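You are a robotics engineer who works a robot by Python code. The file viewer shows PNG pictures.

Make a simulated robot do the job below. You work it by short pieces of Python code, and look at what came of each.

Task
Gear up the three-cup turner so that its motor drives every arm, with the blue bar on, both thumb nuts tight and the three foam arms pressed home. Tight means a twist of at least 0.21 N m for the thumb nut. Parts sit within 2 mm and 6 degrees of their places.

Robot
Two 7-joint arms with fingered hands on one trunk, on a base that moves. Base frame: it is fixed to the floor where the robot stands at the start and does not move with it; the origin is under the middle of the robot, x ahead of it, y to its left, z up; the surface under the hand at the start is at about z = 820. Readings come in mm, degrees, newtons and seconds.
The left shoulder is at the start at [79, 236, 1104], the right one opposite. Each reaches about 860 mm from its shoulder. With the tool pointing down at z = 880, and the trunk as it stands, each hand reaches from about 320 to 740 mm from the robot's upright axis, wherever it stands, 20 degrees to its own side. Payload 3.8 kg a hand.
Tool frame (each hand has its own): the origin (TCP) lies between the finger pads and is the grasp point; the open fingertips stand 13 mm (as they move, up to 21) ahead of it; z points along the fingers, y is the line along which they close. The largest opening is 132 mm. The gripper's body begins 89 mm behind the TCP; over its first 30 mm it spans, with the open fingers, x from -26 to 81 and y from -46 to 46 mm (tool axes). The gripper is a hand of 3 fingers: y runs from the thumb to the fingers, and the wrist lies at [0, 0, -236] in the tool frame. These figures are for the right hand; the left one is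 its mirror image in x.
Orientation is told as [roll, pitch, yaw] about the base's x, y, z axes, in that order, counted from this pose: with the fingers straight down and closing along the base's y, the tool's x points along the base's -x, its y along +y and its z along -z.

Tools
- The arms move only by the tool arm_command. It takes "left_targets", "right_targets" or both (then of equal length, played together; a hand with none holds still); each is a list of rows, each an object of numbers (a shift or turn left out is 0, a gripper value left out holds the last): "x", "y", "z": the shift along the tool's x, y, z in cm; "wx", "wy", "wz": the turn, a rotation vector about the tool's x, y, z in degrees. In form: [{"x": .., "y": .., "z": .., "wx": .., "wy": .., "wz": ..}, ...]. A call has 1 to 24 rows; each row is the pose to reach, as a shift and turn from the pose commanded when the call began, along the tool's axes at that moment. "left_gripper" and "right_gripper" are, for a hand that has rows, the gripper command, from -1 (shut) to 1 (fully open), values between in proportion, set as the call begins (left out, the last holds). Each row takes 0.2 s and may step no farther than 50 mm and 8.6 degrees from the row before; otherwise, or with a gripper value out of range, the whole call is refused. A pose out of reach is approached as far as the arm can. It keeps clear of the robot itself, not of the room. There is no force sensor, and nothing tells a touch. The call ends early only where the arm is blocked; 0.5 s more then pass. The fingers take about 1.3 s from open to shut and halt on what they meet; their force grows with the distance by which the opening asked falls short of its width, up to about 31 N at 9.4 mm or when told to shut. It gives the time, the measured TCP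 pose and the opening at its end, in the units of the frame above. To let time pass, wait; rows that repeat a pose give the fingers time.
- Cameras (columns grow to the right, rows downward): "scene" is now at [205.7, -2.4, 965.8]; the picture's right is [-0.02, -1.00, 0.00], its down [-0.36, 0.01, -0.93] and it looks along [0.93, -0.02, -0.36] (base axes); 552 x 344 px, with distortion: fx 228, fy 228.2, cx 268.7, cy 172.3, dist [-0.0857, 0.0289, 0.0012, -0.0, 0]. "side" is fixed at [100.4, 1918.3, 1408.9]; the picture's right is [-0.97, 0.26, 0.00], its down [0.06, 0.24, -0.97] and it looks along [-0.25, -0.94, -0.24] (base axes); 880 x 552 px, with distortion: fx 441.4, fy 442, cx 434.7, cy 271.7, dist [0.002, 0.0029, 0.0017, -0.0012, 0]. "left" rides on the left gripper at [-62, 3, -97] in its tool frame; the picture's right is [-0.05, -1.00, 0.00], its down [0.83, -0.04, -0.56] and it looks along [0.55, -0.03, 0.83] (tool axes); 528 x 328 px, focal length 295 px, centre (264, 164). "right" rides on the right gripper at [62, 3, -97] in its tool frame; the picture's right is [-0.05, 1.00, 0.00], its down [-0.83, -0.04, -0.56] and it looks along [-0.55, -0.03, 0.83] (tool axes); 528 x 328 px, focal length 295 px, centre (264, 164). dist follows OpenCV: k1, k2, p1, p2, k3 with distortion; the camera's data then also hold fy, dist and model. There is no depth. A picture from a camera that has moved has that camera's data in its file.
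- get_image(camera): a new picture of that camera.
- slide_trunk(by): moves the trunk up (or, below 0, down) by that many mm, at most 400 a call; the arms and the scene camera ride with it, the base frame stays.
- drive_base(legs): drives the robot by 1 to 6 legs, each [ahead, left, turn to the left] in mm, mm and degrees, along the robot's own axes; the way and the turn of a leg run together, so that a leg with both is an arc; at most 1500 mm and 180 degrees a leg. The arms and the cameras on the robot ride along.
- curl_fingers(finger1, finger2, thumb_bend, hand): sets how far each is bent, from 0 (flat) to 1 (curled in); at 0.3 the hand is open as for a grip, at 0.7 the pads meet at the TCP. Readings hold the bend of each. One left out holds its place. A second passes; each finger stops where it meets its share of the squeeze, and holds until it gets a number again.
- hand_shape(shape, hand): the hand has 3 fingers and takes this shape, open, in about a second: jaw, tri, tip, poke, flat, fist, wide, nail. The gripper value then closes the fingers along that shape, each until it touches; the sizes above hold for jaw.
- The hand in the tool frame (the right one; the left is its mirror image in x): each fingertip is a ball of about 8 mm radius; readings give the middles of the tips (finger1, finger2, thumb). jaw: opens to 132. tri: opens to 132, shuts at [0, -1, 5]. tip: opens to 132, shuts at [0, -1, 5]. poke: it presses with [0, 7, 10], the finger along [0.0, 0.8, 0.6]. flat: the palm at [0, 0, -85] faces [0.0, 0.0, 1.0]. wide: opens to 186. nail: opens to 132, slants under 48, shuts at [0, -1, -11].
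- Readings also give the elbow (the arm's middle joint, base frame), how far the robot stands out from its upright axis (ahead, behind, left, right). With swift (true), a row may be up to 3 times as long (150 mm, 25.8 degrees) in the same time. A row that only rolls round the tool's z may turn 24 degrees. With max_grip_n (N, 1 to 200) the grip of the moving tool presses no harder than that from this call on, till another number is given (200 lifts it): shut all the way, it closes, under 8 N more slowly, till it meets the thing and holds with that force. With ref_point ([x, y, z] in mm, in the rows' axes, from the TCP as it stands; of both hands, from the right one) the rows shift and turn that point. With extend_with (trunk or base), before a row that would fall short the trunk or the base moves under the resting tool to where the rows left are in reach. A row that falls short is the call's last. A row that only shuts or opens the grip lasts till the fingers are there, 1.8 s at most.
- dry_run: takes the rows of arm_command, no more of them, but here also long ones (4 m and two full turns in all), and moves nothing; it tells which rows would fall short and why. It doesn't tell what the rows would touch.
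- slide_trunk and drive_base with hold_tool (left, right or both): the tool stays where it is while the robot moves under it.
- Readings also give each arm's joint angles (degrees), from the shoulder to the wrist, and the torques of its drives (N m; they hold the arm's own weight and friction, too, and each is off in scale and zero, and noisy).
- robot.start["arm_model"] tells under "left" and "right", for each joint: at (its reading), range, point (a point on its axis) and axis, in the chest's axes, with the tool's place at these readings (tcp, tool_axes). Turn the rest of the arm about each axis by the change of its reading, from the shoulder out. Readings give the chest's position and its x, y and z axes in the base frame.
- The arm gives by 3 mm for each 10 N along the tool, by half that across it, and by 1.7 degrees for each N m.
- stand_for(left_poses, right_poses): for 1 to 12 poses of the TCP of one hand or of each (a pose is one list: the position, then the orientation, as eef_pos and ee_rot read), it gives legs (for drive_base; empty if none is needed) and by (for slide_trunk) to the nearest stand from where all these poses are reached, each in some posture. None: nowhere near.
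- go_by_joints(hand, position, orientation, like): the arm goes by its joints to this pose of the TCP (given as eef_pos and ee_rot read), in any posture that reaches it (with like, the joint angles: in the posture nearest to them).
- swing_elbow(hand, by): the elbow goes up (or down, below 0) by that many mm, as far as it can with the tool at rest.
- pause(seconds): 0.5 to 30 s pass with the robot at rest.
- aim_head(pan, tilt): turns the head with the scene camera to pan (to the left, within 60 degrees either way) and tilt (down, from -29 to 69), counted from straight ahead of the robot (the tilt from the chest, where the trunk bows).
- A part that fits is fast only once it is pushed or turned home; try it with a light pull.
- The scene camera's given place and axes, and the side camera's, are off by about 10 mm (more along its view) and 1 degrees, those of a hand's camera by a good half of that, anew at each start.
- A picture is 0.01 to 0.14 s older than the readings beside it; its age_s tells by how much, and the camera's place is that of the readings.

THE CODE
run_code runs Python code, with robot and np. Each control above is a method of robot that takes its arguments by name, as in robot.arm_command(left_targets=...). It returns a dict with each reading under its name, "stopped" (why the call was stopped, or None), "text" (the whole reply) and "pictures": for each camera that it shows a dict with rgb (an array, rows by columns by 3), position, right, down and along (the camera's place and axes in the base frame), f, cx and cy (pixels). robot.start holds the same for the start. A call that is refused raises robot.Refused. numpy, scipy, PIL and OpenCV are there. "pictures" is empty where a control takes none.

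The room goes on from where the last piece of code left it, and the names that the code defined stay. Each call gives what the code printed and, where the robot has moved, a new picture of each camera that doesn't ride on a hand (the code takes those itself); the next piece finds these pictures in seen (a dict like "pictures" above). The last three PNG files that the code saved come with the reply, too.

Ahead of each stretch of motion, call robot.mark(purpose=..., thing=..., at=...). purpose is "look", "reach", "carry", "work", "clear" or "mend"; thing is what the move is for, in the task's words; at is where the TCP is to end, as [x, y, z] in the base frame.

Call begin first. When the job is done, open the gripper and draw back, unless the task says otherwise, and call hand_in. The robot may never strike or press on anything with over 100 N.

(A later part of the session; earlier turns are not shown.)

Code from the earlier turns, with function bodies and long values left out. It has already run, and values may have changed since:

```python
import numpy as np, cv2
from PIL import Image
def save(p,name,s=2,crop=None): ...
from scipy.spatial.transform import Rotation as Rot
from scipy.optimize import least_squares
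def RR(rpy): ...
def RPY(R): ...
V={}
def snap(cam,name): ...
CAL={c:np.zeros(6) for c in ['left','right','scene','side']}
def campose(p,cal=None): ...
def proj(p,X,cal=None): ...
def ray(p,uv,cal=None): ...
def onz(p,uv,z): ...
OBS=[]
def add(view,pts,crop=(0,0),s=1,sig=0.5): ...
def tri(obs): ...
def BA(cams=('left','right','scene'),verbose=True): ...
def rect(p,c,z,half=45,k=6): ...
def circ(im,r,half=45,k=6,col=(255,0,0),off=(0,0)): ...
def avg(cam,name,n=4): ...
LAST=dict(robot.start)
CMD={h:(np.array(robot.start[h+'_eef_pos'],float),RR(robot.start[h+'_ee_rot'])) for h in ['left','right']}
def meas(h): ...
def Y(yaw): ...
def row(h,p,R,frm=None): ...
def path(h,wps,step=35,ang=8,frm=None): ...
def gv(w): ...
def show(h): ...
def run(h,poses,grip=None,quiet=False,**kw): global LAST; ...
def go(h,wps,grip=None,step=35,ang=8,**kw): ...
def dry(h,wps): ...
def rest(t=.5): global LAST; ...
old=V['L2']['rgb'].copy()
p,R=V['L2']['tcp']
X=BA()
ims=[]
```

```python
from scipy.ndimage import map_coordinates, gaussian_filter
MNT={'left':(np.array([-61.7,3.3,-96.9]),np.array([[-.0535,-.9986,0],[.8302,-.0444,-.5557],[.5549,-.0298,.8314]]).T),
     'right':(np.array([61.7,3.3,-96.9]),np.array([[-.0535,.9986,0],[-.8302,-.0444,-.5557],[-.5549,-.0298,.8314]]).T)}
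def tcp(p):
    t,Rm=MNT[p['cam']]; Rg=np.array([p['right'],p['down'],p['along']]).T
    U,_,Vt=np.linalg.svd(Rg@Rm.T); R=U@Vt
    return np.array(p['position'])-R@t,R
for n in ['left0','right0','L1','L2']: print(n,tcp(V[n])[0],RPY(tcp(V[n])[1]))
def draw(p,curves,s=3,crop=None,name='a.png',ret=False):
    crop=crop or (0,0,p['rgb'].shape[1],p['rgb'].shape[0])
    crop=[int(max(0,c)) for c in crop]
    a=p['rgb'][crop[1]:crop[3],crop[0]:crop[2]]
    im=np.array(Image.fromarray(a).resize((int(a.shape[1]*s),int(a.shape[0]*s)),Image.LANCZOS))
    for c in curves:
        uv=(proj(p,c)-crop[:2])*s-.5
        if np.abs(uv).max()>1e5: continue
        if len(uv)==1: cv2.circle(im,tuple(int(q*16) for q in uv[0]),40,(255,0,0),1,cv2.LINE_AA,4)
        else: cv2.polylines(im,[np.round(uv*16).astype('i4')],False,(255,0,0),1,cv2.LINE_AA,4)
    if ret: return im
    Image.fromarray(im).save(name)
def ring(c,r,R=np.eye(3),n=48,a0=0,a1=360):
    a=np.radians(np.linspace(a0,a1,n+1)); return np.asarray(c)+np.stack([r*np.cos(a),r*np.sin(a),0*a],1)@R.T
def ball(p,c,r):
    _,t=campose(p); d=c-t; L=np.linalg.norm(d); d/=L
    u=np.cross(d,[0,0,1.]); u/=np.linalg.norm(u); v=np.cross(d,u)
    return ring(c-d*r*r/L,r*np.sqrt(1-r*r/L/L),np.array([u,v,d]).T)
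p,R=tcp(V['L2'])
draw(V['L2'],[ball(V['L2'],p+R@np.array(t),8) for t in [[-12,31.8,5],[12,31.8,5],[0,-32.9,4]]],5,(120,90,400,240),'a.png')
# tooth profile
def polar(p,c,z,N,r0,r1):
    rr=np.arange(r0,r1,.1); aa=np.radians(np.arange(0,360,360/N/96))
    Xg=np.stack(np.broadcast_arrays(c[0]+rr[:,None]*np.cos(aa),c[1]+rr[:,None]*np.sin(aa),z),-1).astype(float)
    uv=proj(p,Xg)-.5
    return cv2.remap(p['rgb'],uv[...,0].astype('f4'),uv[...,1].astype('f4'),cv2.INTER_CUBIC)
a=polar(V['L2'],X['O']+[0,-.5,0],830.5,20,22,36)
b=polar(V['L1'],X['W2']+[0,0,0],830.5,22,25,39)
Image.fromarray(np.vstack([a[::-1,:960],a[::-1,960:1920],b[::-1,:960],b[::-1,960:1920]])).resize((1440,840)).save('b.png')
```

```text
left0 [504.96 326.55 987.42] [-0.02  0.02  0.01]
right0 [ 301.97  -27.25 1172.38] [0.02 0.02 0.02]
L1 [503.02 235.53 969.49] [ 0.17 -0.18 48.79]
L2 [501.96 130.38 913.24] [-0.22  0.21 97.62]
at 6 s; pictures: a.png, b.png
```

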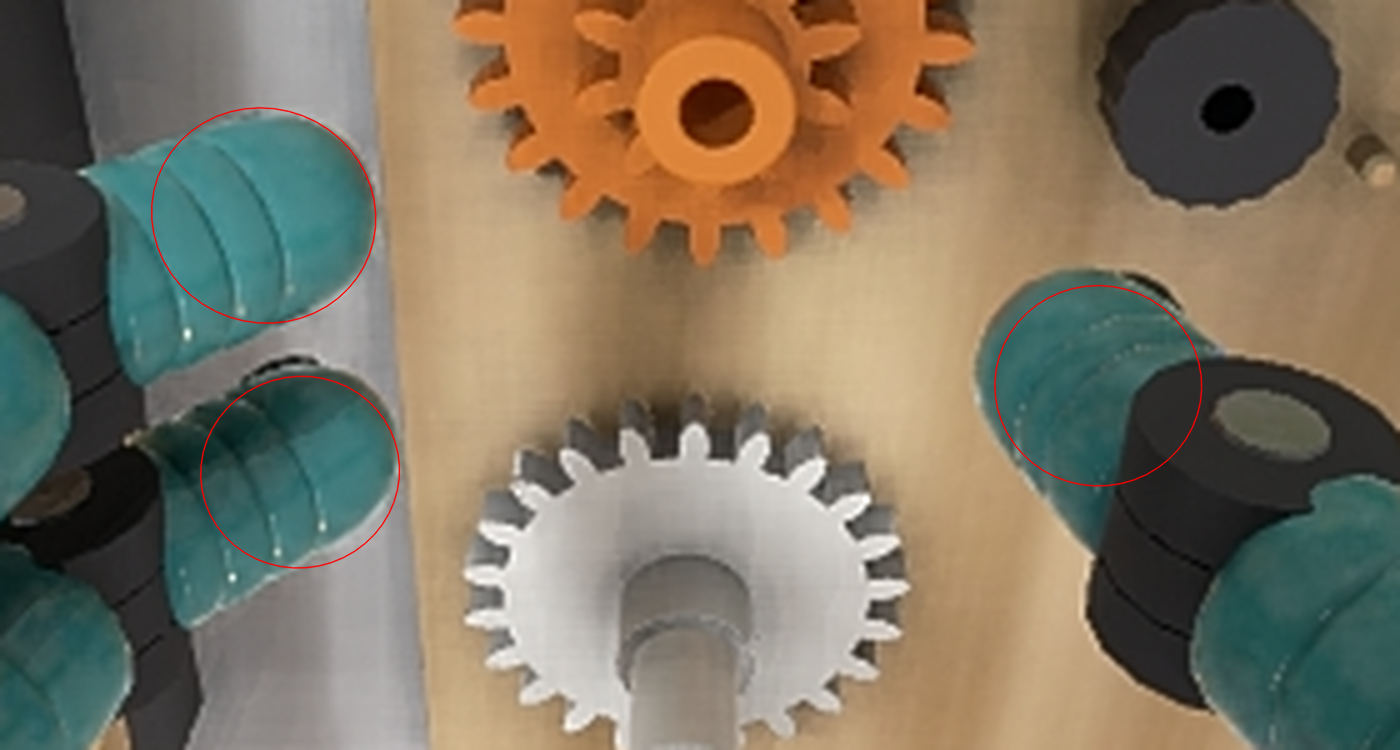

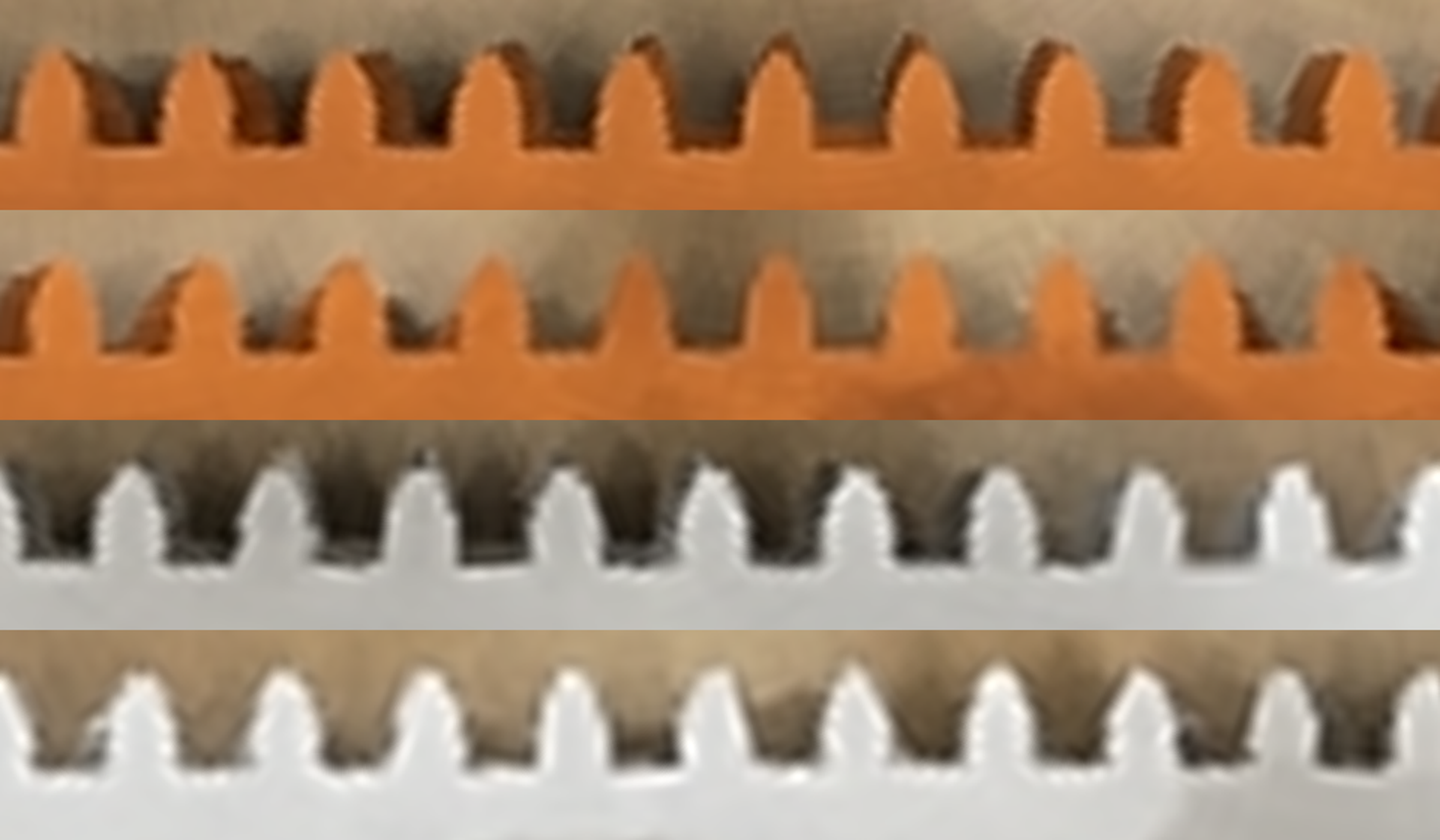

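```python
def gear_outline(N,ph=0):
    rp=1.5*N
    prof=[(rp-3.85,1.92),(rp-2.6,1.97),(rp-1.3,1.95),(rp,1.75),(rp+1,1.42),(rp+2,.95),(rp+2.65,.5)]
    pts=[]
    for k in range(N):
        a=np.radians(ph)+2*np.pi*k/N
        t=[(r,a-w/r) for r,w in prof]+[(prof[-1][0]+.05,a)]+[(r,a+w/r) for r,w in prof[::-1]]
        r0,w0=prof[0]; gap=2*np.pi/N-2*w0/r0
        t+=[(r0,a+w0/r0+gap*f) for f in(.25,.5,.75)]
        pts+=t
    pts.append(pts[0]); pts=np.array(pts)
    return np.stack([pts[:,0]*np.cos(pts[:,1]),pts[:,0]*np.sin(pts[:,1]),0*pts[:,0]],1)
def fingermask(p):
    a=p['rgb'].astype(float); hsv=cv2.cvtColor(p['rgb'],cv2.COLOR_RGB2HSV)
    m=((hsv[...,0]>80)&(hsv[...,0]<100)&(hsv[...,1]>70)).astype('u1')
    m=cv2.morphologyEx(m,cv2.MORPH_OPEN,np.ones((3,3),'u1'))
    return cv2.dilate(m,np.ones((7,7),'u1'))>0
def edges(p,curves,w,mask=None,thr=4):
    if '_lab' not in p:
        p['_lab']=gaussian_filter(p['rgb'].astype(float),(.5,.5,0))
    im=p['_lab']; out=[]
    s=np.arange(-w-.5,w+.51,.25)
    for c in curves:
        uv=proj(p,c); mid=(uv[1:]+uv[:-1])/2; t=uv[1:]-uv[:-1]; L=np.linalg.norm(t,axis=1); t=t/np.maximum(L,1e-9)[:,None]
        n=np.stack([t[:,1],-t[:,0]],1)
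        q=mid[:,None]+s[None,:,None]*n[:,None]-.5
        v=np.stack([map_coordinates(im[...,k],[q[...,1],q[...,0]],order=1,mode='nearest') for k in range(3)],-1)
        g=np.linalg.norm(v[:,4:]-v[:,:-4],axis=-1); ss=s[2:-2]
        gw=g*np.exp(-.5*(ss/w/1.2)**2)
        i=gw.argmax(1); idx=np.arange(len(i))
        gm=g[idx,i]
        wt=np.clip(g-.6*gm[:,None],0,None)*(np.abs(ss[None]-ss[i][:,None])<=1.01)
        d=(wt*ss).sum(1)/np.maximum(wt.sum(1),1e-9)
        ok=(gm>thr)&(i>0)&(i<len(ss)-1)&(mid[:,0]>2)&(mid[:,1]>2)&(mid[:,0]<im.shape[1]-2)&(mid[:,1]<im.shape[0]-2)
        if mask is not None:
            ok&=~mask[np.clip(mid[:,1].astype(int),0,im.shape[0]-1),np.clip(mid[:,0].astype(int),0,im.shape[1]-1)]
        out.append((mid+d[:,None]*n,n,ok*np.sqrt(np.minimum(gm/25,1)*np.minimum(L,2))))
    return out
def efit(views,fn,x0,prior=None,ws=(3,2,1.5,1.2,1.2),usemask=True):
    "fn(x,view)->list of 3D polylines"
    x=np.array(x0,float); x0=x.copy()
    ms=[fingermask(p) if usemask else None for p in views]
    for w in ws:
        E=[edges(p,fn(x,p),w,m) for p,m in zip(views,ms)]
        def f(x):
            r=[]
            for p,e in zip(views,E):
                for c,(q,n,wt) in zip(fn(x,p),e):
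                    uv=proj(p,c); r.append((((uv[1:]+uv[:-1])/2-q)*n).sum(1)*wt/.4)
            if prior is not None: r.append((x-x0)/prior)
            return np.concatenate(r)
        s=least_squares(f,x,loss='cauchy'); x=s.x
    rr=s.fun[s.fun!=0]
    return x,np.median(np.abs(rr))*.4,len(rr)
def phase_scan(p,c,N,R=np.eye(3)):
    "phase of the teeth from the colour along the pitch circle"
    best=[]
    im=p['rgb'].astype(float); m=fingermask(p)
    a=np.radians(np.arange(0,360,.5)); rp=1.5*N
    def samp(r):
        uv=proj(p,c+np.stack([r*np.cos(a),r*np.sin(a),0*a],1)@R.T)-.5
        ok=(uv[:,0]>0)&(uv[:,1]>0)&(uv[:,0]<im.shape[1]-1)&(uv[:,1]<im.shape[0]-1)&(map_coordinates(m.astype(float),[uv[:,1],uv[:,0]],order=0)<.5)
        return np.stack([map_coordinates(im[...,k],[uv[:,1],uv[:,0]],order=1) for k in range(3)],-1),ok
    f,ok0=samp(rp-5); v,ok=samp(rp-.5); ok&=ok0
    d=-np.linalg.norm(v-np.median(f[ok],0),axis=1); d-=d[ok].mean()
    z=(d*ok*np.exp(1j*N*a)).sum()
    return np.degrees(np.angle(z))/N%(360/N)
GN=dict(O=20,G=18,Y=14,W1=22,W2=22,W3=22,M=10)
def fitgear(views,N,c,zs=3,ph=None):
    if ph is None: ph=phase_scan(views[0],np.array(c),N)
    fn=lambda x,p:[gear_outline(N,x[3])+x[:3]]
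    x,e,n=efit(views,fn,[*c,ph],np.array([5,5,zs,10])); return x,round(e,2),n
def fitring(views,c,r,zs=3):
    x,e,n=efit(views,lambda x,p:[ring(x,q) for q in np.atleast_1d(r)],c,np.array([5,5,zs])); return x,round(e,2),n
X['Y']=onz(V['left0'],(220+243/4.5,433/4.5),844.5)
for v,n in [('L2','O'),('left0','O'),('L1','W2'),('left0','W2'),('L2','W1'),('L1','G'),('L1','Y'),('left0','Y')]:
    print(v,n,fitgear([V[v]],GN[n],[*X[n][:2],830.5]))
print(fitgear([V['L2']],10,[*X['O'][:2],840.5]))
for v,n,r_ in [('L2','O',[9,4.2]),('left0','O',[9,4.2]),('L1','G',[9,4.2]),('left0','Y',[9,4.2]),('L2','N1',[13.7,3.2]),('L1','N1',[13.7,3.2])]:
    print(v,n,fitring([V[v]],X[n],r_))
for v in ['scene1','scene0','right0','L1']:
    print(v,'M',fitgear([V[v]],10,X['M']-[0,0,.7],.3))
```

```text
L2 O (array([505.13, 128.75, 831.31,   7.19]), np.float64(0.24), 363)
left0 O (array([505.56, 130.93, 833.01,   7.21]), np.float64(0.23), 296)
L1 W2 (array([493.81, 224.28, 833.71,  15.36]), np.float64(0.21), 399)
left0 W2 (array([493.62, 224.74, 833.5 ,  15.51]), np.float64(0.19), 393)
L2 W1 (array([516.99,  35.17, 831.25,  15.41]), np.float64(0.19), 372)
L1 G (array([584.9 , 215.72, 833.53,  17.22]), np.float64(0.21), 210)
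L1 Y (array([482.99, 312.7 , 835.06,  20.06]), np.float64(0.19), 126)
left0 Y (array([482.61, 313.32, 834.47,  20.22]), np.float64(0.2), 256)
(array([504.95, 129.64, 843.57,  25.13]), np.float64(0.28), 164)
L2 O (array([505.29, 127.76, 851.83]), np.float64(0.12), 99)
left0 O (array([504.72, 128.81, 853.37]), np.float64(0.15), 98)
L1 G (array([586.16, 213.36, 839.93]), np.float64(0.18), 99)
left0 Y (array([480.41, 313.05, 842.47]), np.float64(0.1), 99)
L2 N1 (array([569.  , 132.76, 836.76]), np.float64(0.13), 95)
L1 N1 (array([569.01, 133.54, 837.97]), np.float64(0.12), 97)
scene1 M (array([315.66, 104.56, 877.41,  25.17]), np.float64(0.19), 183)
scene0 M (array([316.55, 103.82, 877.09,  25.3 ]), np.float64(0.18), 144)
right0 M (array([318.85, 105.94, 876.11,  25.52]), np.float64(0.2), 178)
L1 M (array([317.35, 104.83, 876.21,  25.08]), np.float64(0.12), 167)
at 6 s; pictures: none, as the robot has not moved
```

```python
def put(v,k,P3,sig=.15):
    global OBS
    OBS=[o for o in OBS if not(o[0]==v and o[1]==k)]; OBS.append((v,k,proj(V[v],P3),sig))
for v,n in [('L2','O'),('left0','O'),('L1','W2'),('left0','W2'),('L2','W1'),('L1','G'),('left0','Y'),('right0','W1'),('right0','O'),('right0','G'),('right0','W2')]:
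    x,e,m=fitgear([V[v]],GN[n],[*X[n][:2],831.5],1); put(v,n+'f',x[:3],.15 if v!='right0' else .4); print(v,n,x,e,m)
for v,n,r_ in [('L2','O',[9,4.2]),('left0','O',[9,4.2]),('L1','G',[9,4.2]),('left0','Y',[9,4.2]),('L2','N1',[13.7,3.2]),('L1','N1',[13.7,3.2]),('L1','N2',[13.7,3.2])]:
    put(v,n,fitring([V[v]],X[n],r_,1)[0])
for v in ['scene1','scene0','right0','L1']:
    put(v,'Mf',fitgear([V[v]],10,X['M']-[0,0,.4],.3)[0][:3],.2)
def cons(X):
    r=[]
    for n in ['O','G','W1','W2','Y','M']:
        if n in X and n+'f' in X: r+=list((X[n]-X[n+'f'])[:2]/.1)
    f=[X[k+'f'][2] for k in ['O','G','W1','W2','Y'] if k+'f' in X]; r+=list((f-np.mean(f))/.1)
    f=[X[k][2] for k in 'ABCDE']; r+=list((f-np.mean(f))/.1)
    r+=[(X['Y'][2]-X['G'][2])/.1,(X['W1'][2]-X['W2'][2])/.1,(X['W3'][2]-X['W2'][2])/.1,(X['PRs'][2]-X['PLs'][2])/.1]
    for (a,b),d in zip(['AB','BC','CD','DE','CF','FM'],[60,60,54,54,48,45]): r.append((np.linalg.norm((X[a]-X[b])[:2])-d)/.25)
    u=(X['PLs']-X['PRs'])[:2]; u/=np.linalg.norm(u)
    for k in 'ACE':
        d=(X[k]-X['PRs'])[:2]; r.append((u[0]*d[1]-u[1]*d[0])/.1)
    return np.array(r)
def BA(cams=('left','right','scene'),verbose=True):
    names=sorted({k for _,k,_,_ in OBS})
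    X0=[]
    for n in names:
        o=[(v,uv) for v,k,uv,_ in OBS if k==n]
        X0.append(X[n] if n in X else tri(o) if len(o)>1 else onz(V[o[0][0]],o[0][1],831.5))
    X0=np.array(X0); ix={n:i for i,n in enumerate(names)}
    pri={'left':[3.5]*3+[.4]*3,'right':[3.5]*3+[.4]*3,'scene':[7,7,20]+[.7]*3}
    byv={}
    for v,k,uv,s in OBS: byv.setdefault(v,[]).append((ix[k],uv,s))
    byv={v:(np.array([a[0] for a in l]),np.array([a[1] for a in l]),np.array([a[2] for a in l])[:,None]) for v,l in byv.items()}
    def un(x):
        cal=dict(CAL)
        for i,c in enumerate(cams): cal[c]=x[6*i:6*i+6]
        return cal,x[6*len(cams):].reshape(-1,3)
    def f(x):
        cal,P_=un(x)
        r=[((proj(V[v],P_[i],cal)-uv)/s).ravel() for v,(i,uv,s) in byv.items()]
        r+=[cal[c]/pri[c] for c in cams]+[cons(dict(zip(names,P_))),(P_-X0).ravel()/50]
        return np.concatenate(r)
    s=least_squares(f,np.concatenate([CAL[c] for c in cams]+[X0.ravel()]),loss='soft_l1')
    cal,P_=un(s.x); CAL.update(cal); X.update(dict(zip(names,P_)))
    sd=np.sqrt(np.diag(np.linalg.inv(s.jac.T@s.jac)))
    for i,c in enumerate(cams): print(c,cal[c],'+-',sd[6*i:6*i+6])
    if verbose:
        for n in names: print(n,X[n],' '.join('%s%s'%(v,np.round(proj(V[v],X[n])-uv,1).tolist()) for v,k,uv,_ in OBS if k==n))
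    return X
X=BA()
for a,b in ['AB','BC','CD','DE','CF','FM','AC','CE']: print(a,b,np.linalg.norm((X[a]-X[b])[:2]))
```

```text
L2 O [505.13 128.76 831.32   7.19] 0.24 363
left0 O [505.54 130.89 832.95   7.22] 0.23 296
L1 W2 [493.81 224.28 833.7   15.36] 0.21 399
left0 W2 [493.62 224.74 833.48  15.51] 0.19 393
L2 W1 [516.99  35.18 831.27  15.41] 0.19 372
L1 G [584.92 215.69 833.45  17.21] 0.2 210
left0 Y [482.59 313.32 834.42  20.22] 0.2 256
right0 W1 [513.04  34.27 837.99  15.42] 0.14 386
right0 O [500.91 126.84 838.68   7.12] 0.15 328
right0 G [582.57 213.17 834.65  17.01] 0.14 296
right0 W2 [487.97 218.31 840.88  15.38] 0.15 334
left [ 3.21 -4.05  1.16  0.49 -0.09  0.55] +- [0.53 1.7  2.38 0.15 0.11 0.08]
right [-4.88  1.94 -2.75  0.17 -0.24  0.19] +- [1.5  2.17 2.47 0.19 0.17 0.16]
scene [ 7.03  1.93 26.3   0.74  0.35  0.5 ] +- [0.46 2.63 1.13 0.13 0.07 0.04]
A [374.79  42.72 896.83] right0[0.2, 0.5] scene0[0.0, 0.7] scene1[-0.1, -0.2] L1[-0.2, 0.5]
B [386.46 101.64 896.84] right0[0.2, 0.8] scene0[0.1, 0.5] scene1[0.6, -0.1] left0[-0.2, 0.3] L1[-0.1, 0.0]
C [360.18 155.59 896.83] right0[0.2, 0.2] scene0[-0.2, 0.3] scene1[0.4, -0.8] L1[0.0, -0.4]
D [367.73 209.12 896.83] right0[0.2, 0.1] scene1[-0.0, 0.3] left0[0.2, 0.2]
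E [346.83 258.95 896.85] right0[-0.1, 0.2] scene1[-0.1, 0.2] left0[0.1, -0.2]
F [312.48 149.83 886.73] right0[0.5, 0.3] scene1[0.2, 0.2] L1[0.2, 0.2]
G [585.79 214.95 843.95] right0[0.0, 0.4] scene0[-0.4, -0.2] scene1[0.2, 0.1] L1[0.0, -0.0]
Gf [585.82 214.98 830.08] L1[-0.0, 0.1] right0[0.1, 0.1]
M [317.95 105.08 876.24] right0[-0.3, -0.2] scene0[0.3, -0.4] scene1[-0.0, 0.4] L1[0.0, 0.4]
Mf [317.97 105.02 875.65] scene1[-0.1, -0.1] scene0[-0.0, -0.1] right0[-0.2, -0.6] L1[-0.0, -0.2]
N1 [569.4  132.98 836.13] right0[-0.3, 0.1] scene0[0.4, 0.4] L2[0.1, 0.1] L1[-0.3, -0.0]
N2 [628.36  51.24 837.81] right0[0.3, 0.6] scene1[0.3, 0.1] L1[-0.0, -0.0]
O [505.35 128.74 853.11] right0[-0.1, 0.0] scene0[0.1, 0.0] L2[-0.0, -0.1] left0[0.1, -0.1]
Of [505.38 128.73 830.08] L2[0.0, -0.0] left0[0.0, 0.1] right0[-0.2, -0.1]
PLs [340.17 310.5  900.03] scene1[-0.5, -0.3] left0[0.2, 0.1]
PLt [340.48 310.65 917.59] scene1[-0.0, -0.0] left0[0.0, -0.0]
PRs [381.43  -8.71 900.04] right0[-0.0, 0.1] scene0[-0.0, 0.3]
PRt [754.96  -5.62 830.29] scene0[-0.0, -0.0]
W1 [517.31  34.81 866.72] right0[0.3, -0.2] scene0[-0.2, 0.4] scene1[0.2, -0.1] L2[0.6, 0.3]
W1f [517.33  34.8  830.09] L2[-0.0, -0.0] right0[0.0, -0.2]
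W2 [493.34 223.47 866.72] scene0[-0.0, 0.1] scene1[0.3, 0.0] left0[-0.3, -0.8] L1[-0.2, 0.5]
W2f [493.34 223.47 830.1 ] L1[-0.0, 0.2] left0[-0.1, -0.2] right0[0.0, -0.2]
W3 [568.4  310.16 866.72] scene0[-0.0, 0.2] scene1[0.1, -0.4]
Y [481.52 312.97 843.95] left0[0.0, -0.0]
Yf [481.54 312.95 830.08] left0[-0.0, 0.0]
b1 [680.13  83.54 841.99] right0[-0.0, -0.3] scene0[-0.0, -0.4] scene1[-0.1, 0.5] L2[0.1, 0.1]
b2 [667.34 197.28 841.12] right0[-0.0, -0.0] scene0[0.0, -0.2] scene1[-0.1, 0.1]
b3 [655.38 301.99 840.49] scene0[-0.0, -0.0] scene1[0.0, 0.0]
bL [687.83 386.16 830.42] scene0[-0.0, -0.0]
bR [687.94  31.68 840.95] right0[-0.1, -0.1] scene0[0.4, -0.3] scene1[-0.3, 0.0]
cFL [395.8  336.88 863.93] scene1[-0.4, -0.2] left0[0.2, -0.2]
cFR [459.3  -18.74 831.39] right0[0.0, 0.0]
cNL [250.02 317.56 864.74] scene1[-0.2, -0.1] left0[0.1, -0.3]
cNR [294.38 -37.91 865.02] right0[0.2, 0.1] scene0[0.1, 0.0]
p1 [598.45 123.87 824.76] L1[0.1, 0.0] L2[-0.0, -0.1]
p2 [605.6   59.61 831.18] L1[-0.0, 0.0]
A B 60.068306292550865
B C 60.010841350223195
C D 54.0629526319899
D E 54.030692816312346
C F 48.04616352290302
F M 45.076334479750926
A C 113.81380003639661
C E 104.21671442898312
at 6 s; pictures: none, as the robot has not moved
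```

```python
def tipballs(view,hv,tips,r=8):
    p,R=tcp(V[hv]); return [ball(V[view],p+R@np.array(t),r) for t in tips]
t2=[[-12,31.8,5],[12,31.8,5],[0,-32.9,4]]; t0=[[-12,74,5],[12,74,5],[0,-75,4]]
a=draw(V['S2'],tipballs('S2','L2',t2),10,(350,85,420,135),ret=True)
b=draw(V['scene1'],tipballs('scene1','left0',t0),7,(205,15,315,70),ret=True)
im=np.zeros((500,1470,3),'u1'); im[:,:700]=a; im[:b.shape[0],700:]=b
Image.fromarray(im).save('a.png')
draw(V['left0'],tipballs('left0','left0',t0),3,(0,80,528,240),'b.png')
draw(V['right0'],tipballs('right0','right0',t0),3,(0,60,528,220),'c.png')
```

```text
at 6 s; pictures: a.png, b.png, c.png
```

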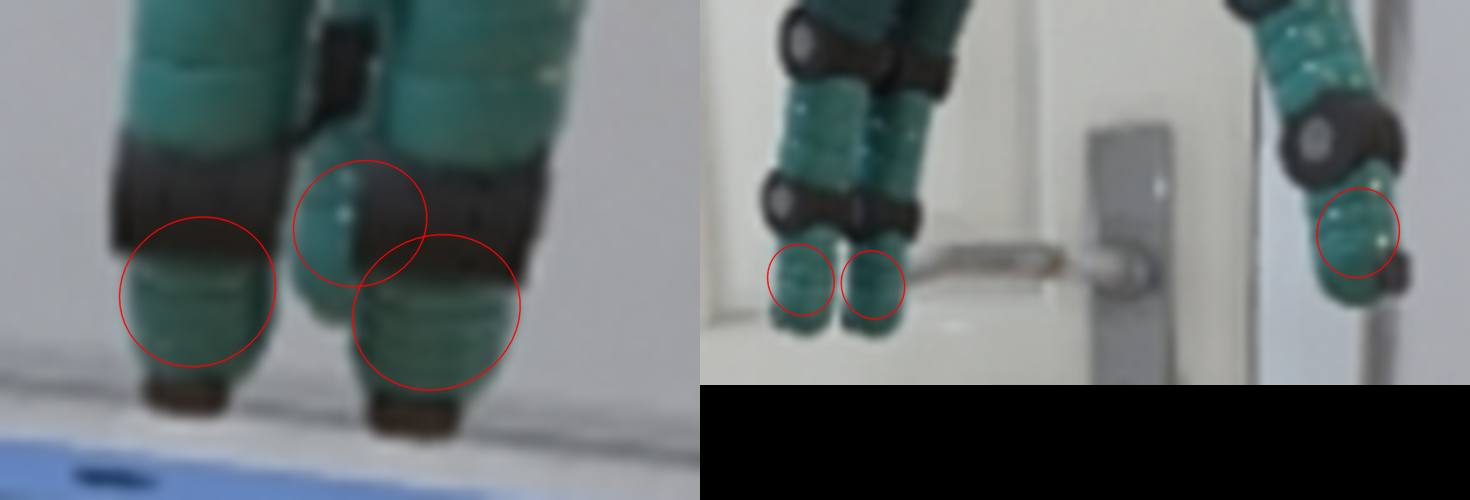

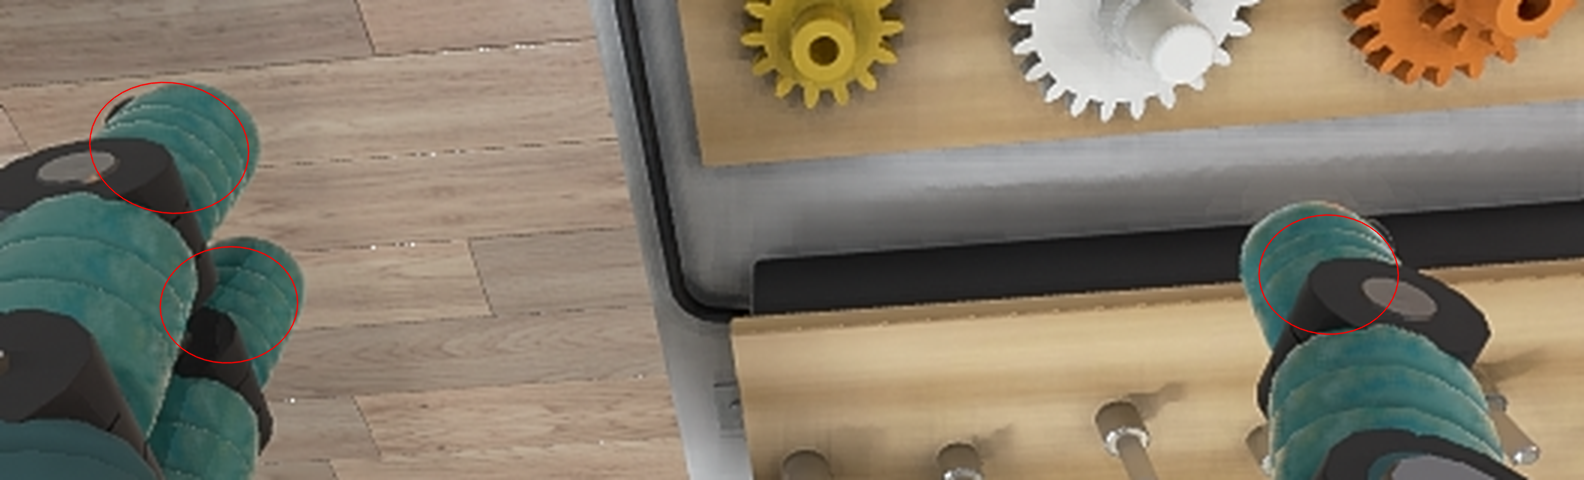

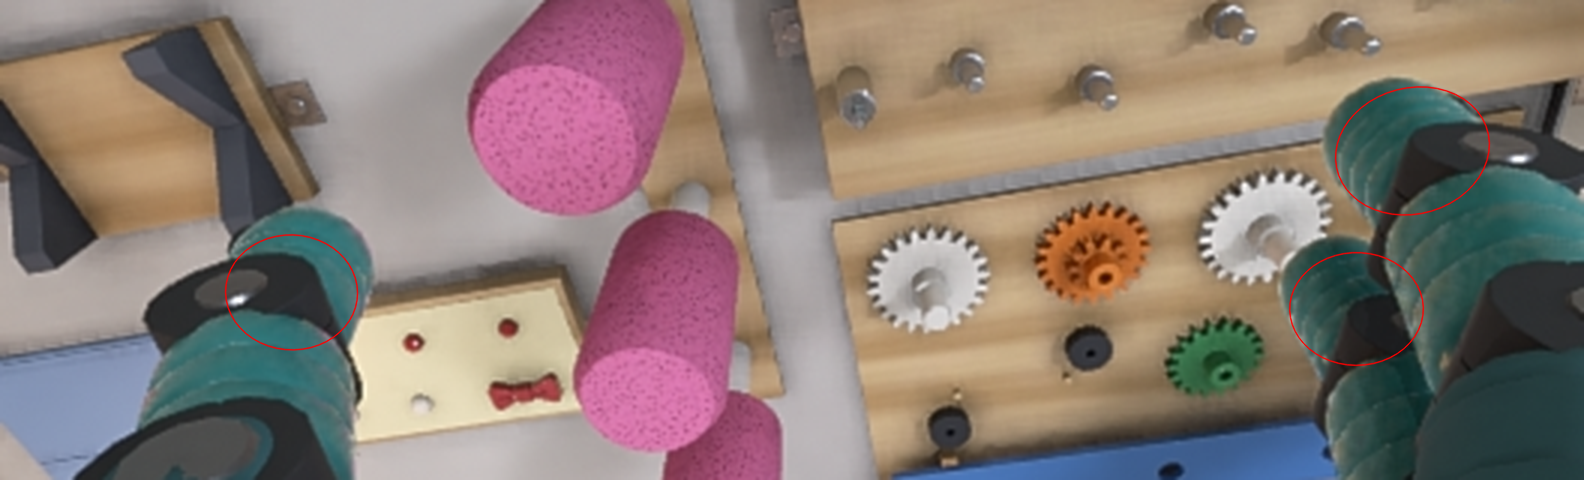

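```python
OBS=[o for o in OBS if o[1] not in('PRt','bL','cFR','p2')]
for k in ['PRt','bL','cFR','p2']: X.pop(k)
cons0=cons
ZF=834.0
def cons(X): return np.r_[cons0(X),(X['Of'][2]-ZF)/.2]
X=BA(verbose=False)
for k in X: print(k,X[k],end='; ')
a=draw(V['S2'],tipballs('S2','L2',t2),10,(350,85,420,135),ret=True)
b=draw(V['scene1'],tipballs('scene1','left0',t0),7,(205,15,315,70),ret=True)
im=np.zeros((500,1470,3),'u1'); im[:,:700]=a; im[:b.shape[0],700:]=b
Image.fromarray(im).save('a.png')
Image.fromarray(np.vstack([draw(V['left0'],tipballs('left0','left0',t0),3,(0,90,528,220),ret=True),draw(V['L2'],tipballs('L2','L2',t2),3,(0,90,528,220),ret=True),draw(V['right0'],tipballs('right0','right0',t0),3,(0,70,528,200),ret=True)])).save('b.png')
```

```text
left [ 3.17 -1.98 -2.03  0.49 -0.1   0.58] +- [0.53 0.73 0.44 0.15 0.11 0.07]
right [-4.82  3.61 -5.88  0.13 -0.24  0.23] +- [1.5  1.92 1.04 0.2  0.18 0.15]
scene [ 6.81 -1.53 24.8   0.76  0.37  0.51] +- [0.43 0.74 0.27 0.13 0.07 0.04]
A [374.64  42.84 900.66]; B [386.37 101.75 900.66]; C [360.12 155.71 900.65]; D [367.7  209.24 900.66]; E [346.84 259.08 900.67]; F [312.42 149.98 890.54]; G [585.76 214.96 847.84]; M [317.87 105.23 880.05]; N1 [569.32 132.99 839.99]; N2 [628.23  51.25 841.71]; O [505.27 128.81 857.  ]; PLs [340.22 310.64 903.86]; PLt [340.52 310.8  921.43]; PRs [381.25  -8.56 903.88]; W1 [517.17  34.91 870.58]; W2 [493.35 223.53 870.58]; W3 [568.47 310.24 870.58]; b1 [679.95  83.53 845.91]; b2 [667.35 197.29 845.01]; b3 [655.42 302.   844.39]; bR [687.79  31.67 844.85]; cFL [395.86 336.99 867.78]; cNL [250.06 317.75 868.56]; cNR [294.22 -37.7  868.87]; p1 [598.38 123.86 828.6 ]; Y [481.57 313.02 847.85]; Gf [585.79 214.99 833.98]; Mf [317.89 105.17 879.46]; Of [505.31 128.81 833.98]; W1f [517.19  34.91 833.99]; W2f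 [493.35 223.53 834.  ]; Yf [481.6  313.01 833.98];
at 6 s; pictures: a.png, b.png
```

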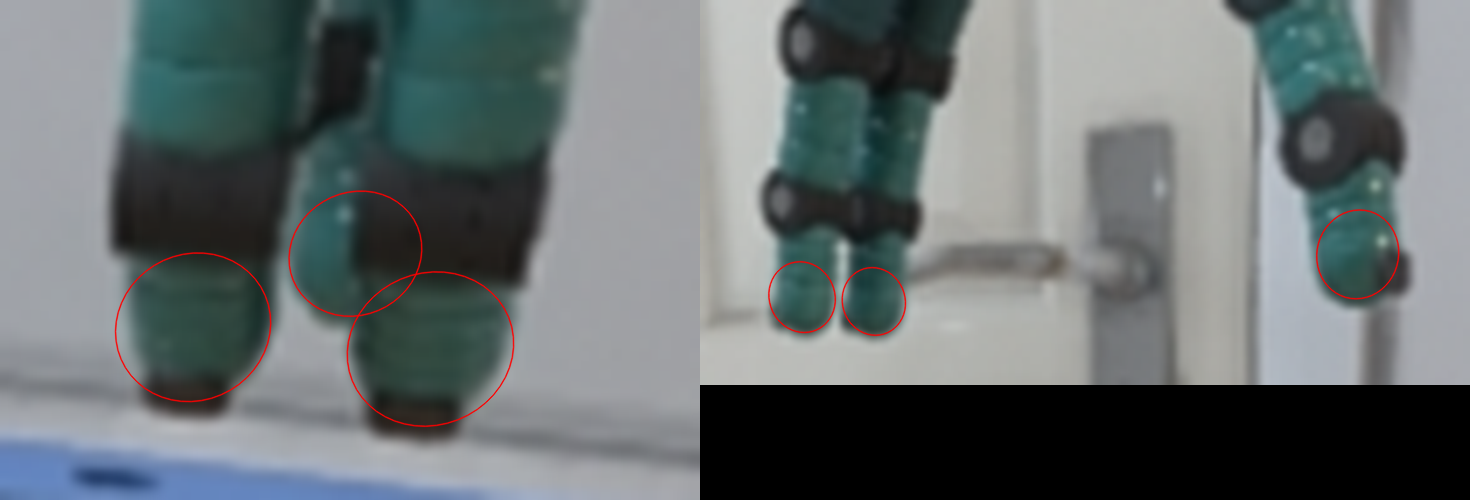

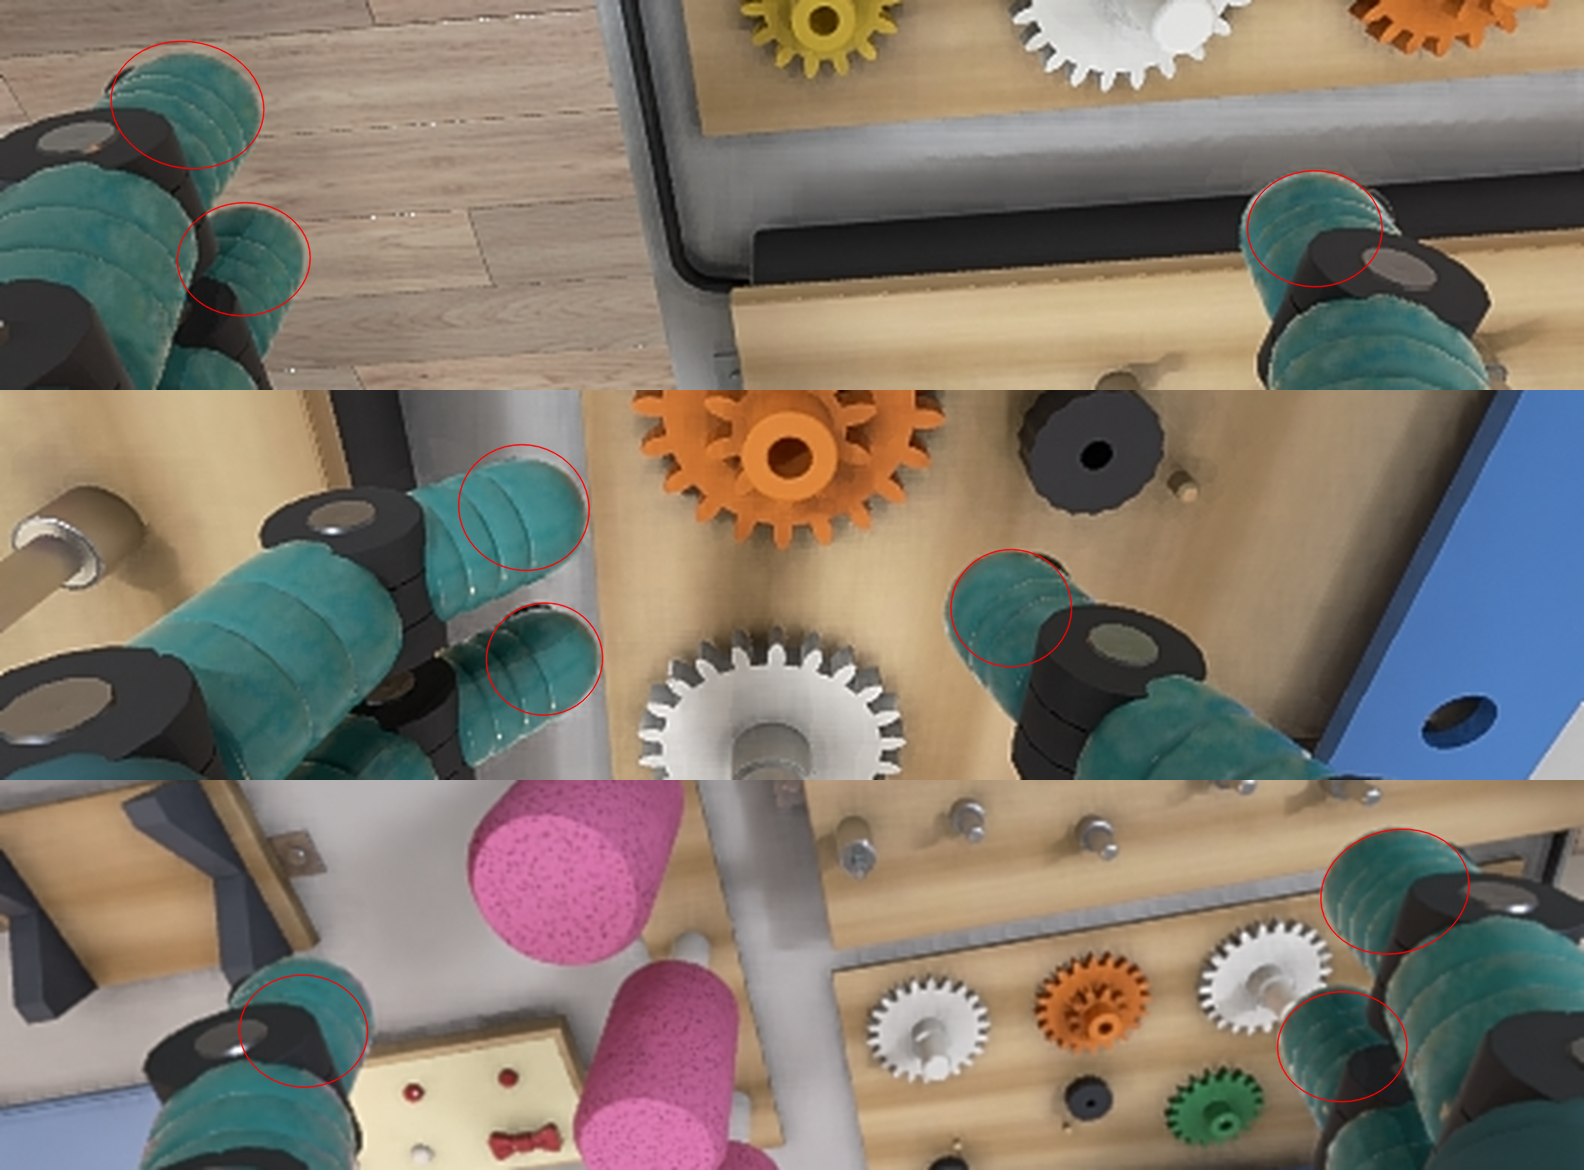

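```python
def still(cam,name,n=2):
    last=None
    for i in range(8):
        p=snap(cam,name)
        k=np.r_[p['position'],np.array(p['along'])*300,np.array(p['right'])*300]
        if last is not None and np.abs(k-last).max()<.11: break
        last=k
    return avg(cam,name,n)
def sync(h,name,rebase=True):
    p=still(h,name); t=tcp(p)
    print(name,'tcp',t[0],RPY(t[1]),'err',t[0]-CMD[h][0],np.degrees(Rot.from_matrix(t[1]@CMD[h][1].T).as_rotvec()))
    if rebase: CMD[h]=t
    return p
sync('left','L2b')
Rg=Y(98); pg=np.array([*X['O'][:2],857.5])-2*Rg[:,1]
go('left',[(pg+[0,0,14],Rg,25),(pg,Rg,8)],grip=gv(40))
p=sync('left','L3',False)
print(fitgear([p],20,X['Of'],.3),fitring([p],X['O'],[9,4.2],.3))
save(p,'a.png',3)
```

```text
L2b tcp [501.96 130.38 913.24] [-0.22  0.21 97.62] err [-2.04 -2.62 -1.76] [-0.18 -0.25 -0.38]
left t 6.8 pos [508.8, 130.1, 857.6] rot [0.0, -0.2, 98.1] cmd [507.25 129.09 857.5 ] [ 0.  0. 98.] w 40.3 stopped None
  tips [[-12.4, 26.7, 5.4], [12.6, 27.1, 5.1], [0.7, -29.1, 3.9]] q [97.2, 54.9, -64.6, 100.5, -93.4, 93.1, 74.8] tau [13.96, 5.27, 8.64, 1.3, -0.21, 0.07, -0.15] chest [33.4, 1.0, 1100.5]
L3 tcp [509.79 131.34 859.88] [-0.14 -0.3  98.16] err [2.53 2.25 2.38] [ 0.32 -0.09  0.16]
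(array([507.18, 130.  , 835.67,   7.25]), np.float64(0.24), 294) (array([507.12, 129.58, 858.09]), np.float64(0.12), 94)
at 7 s; pictures: scene, side, a.png
```

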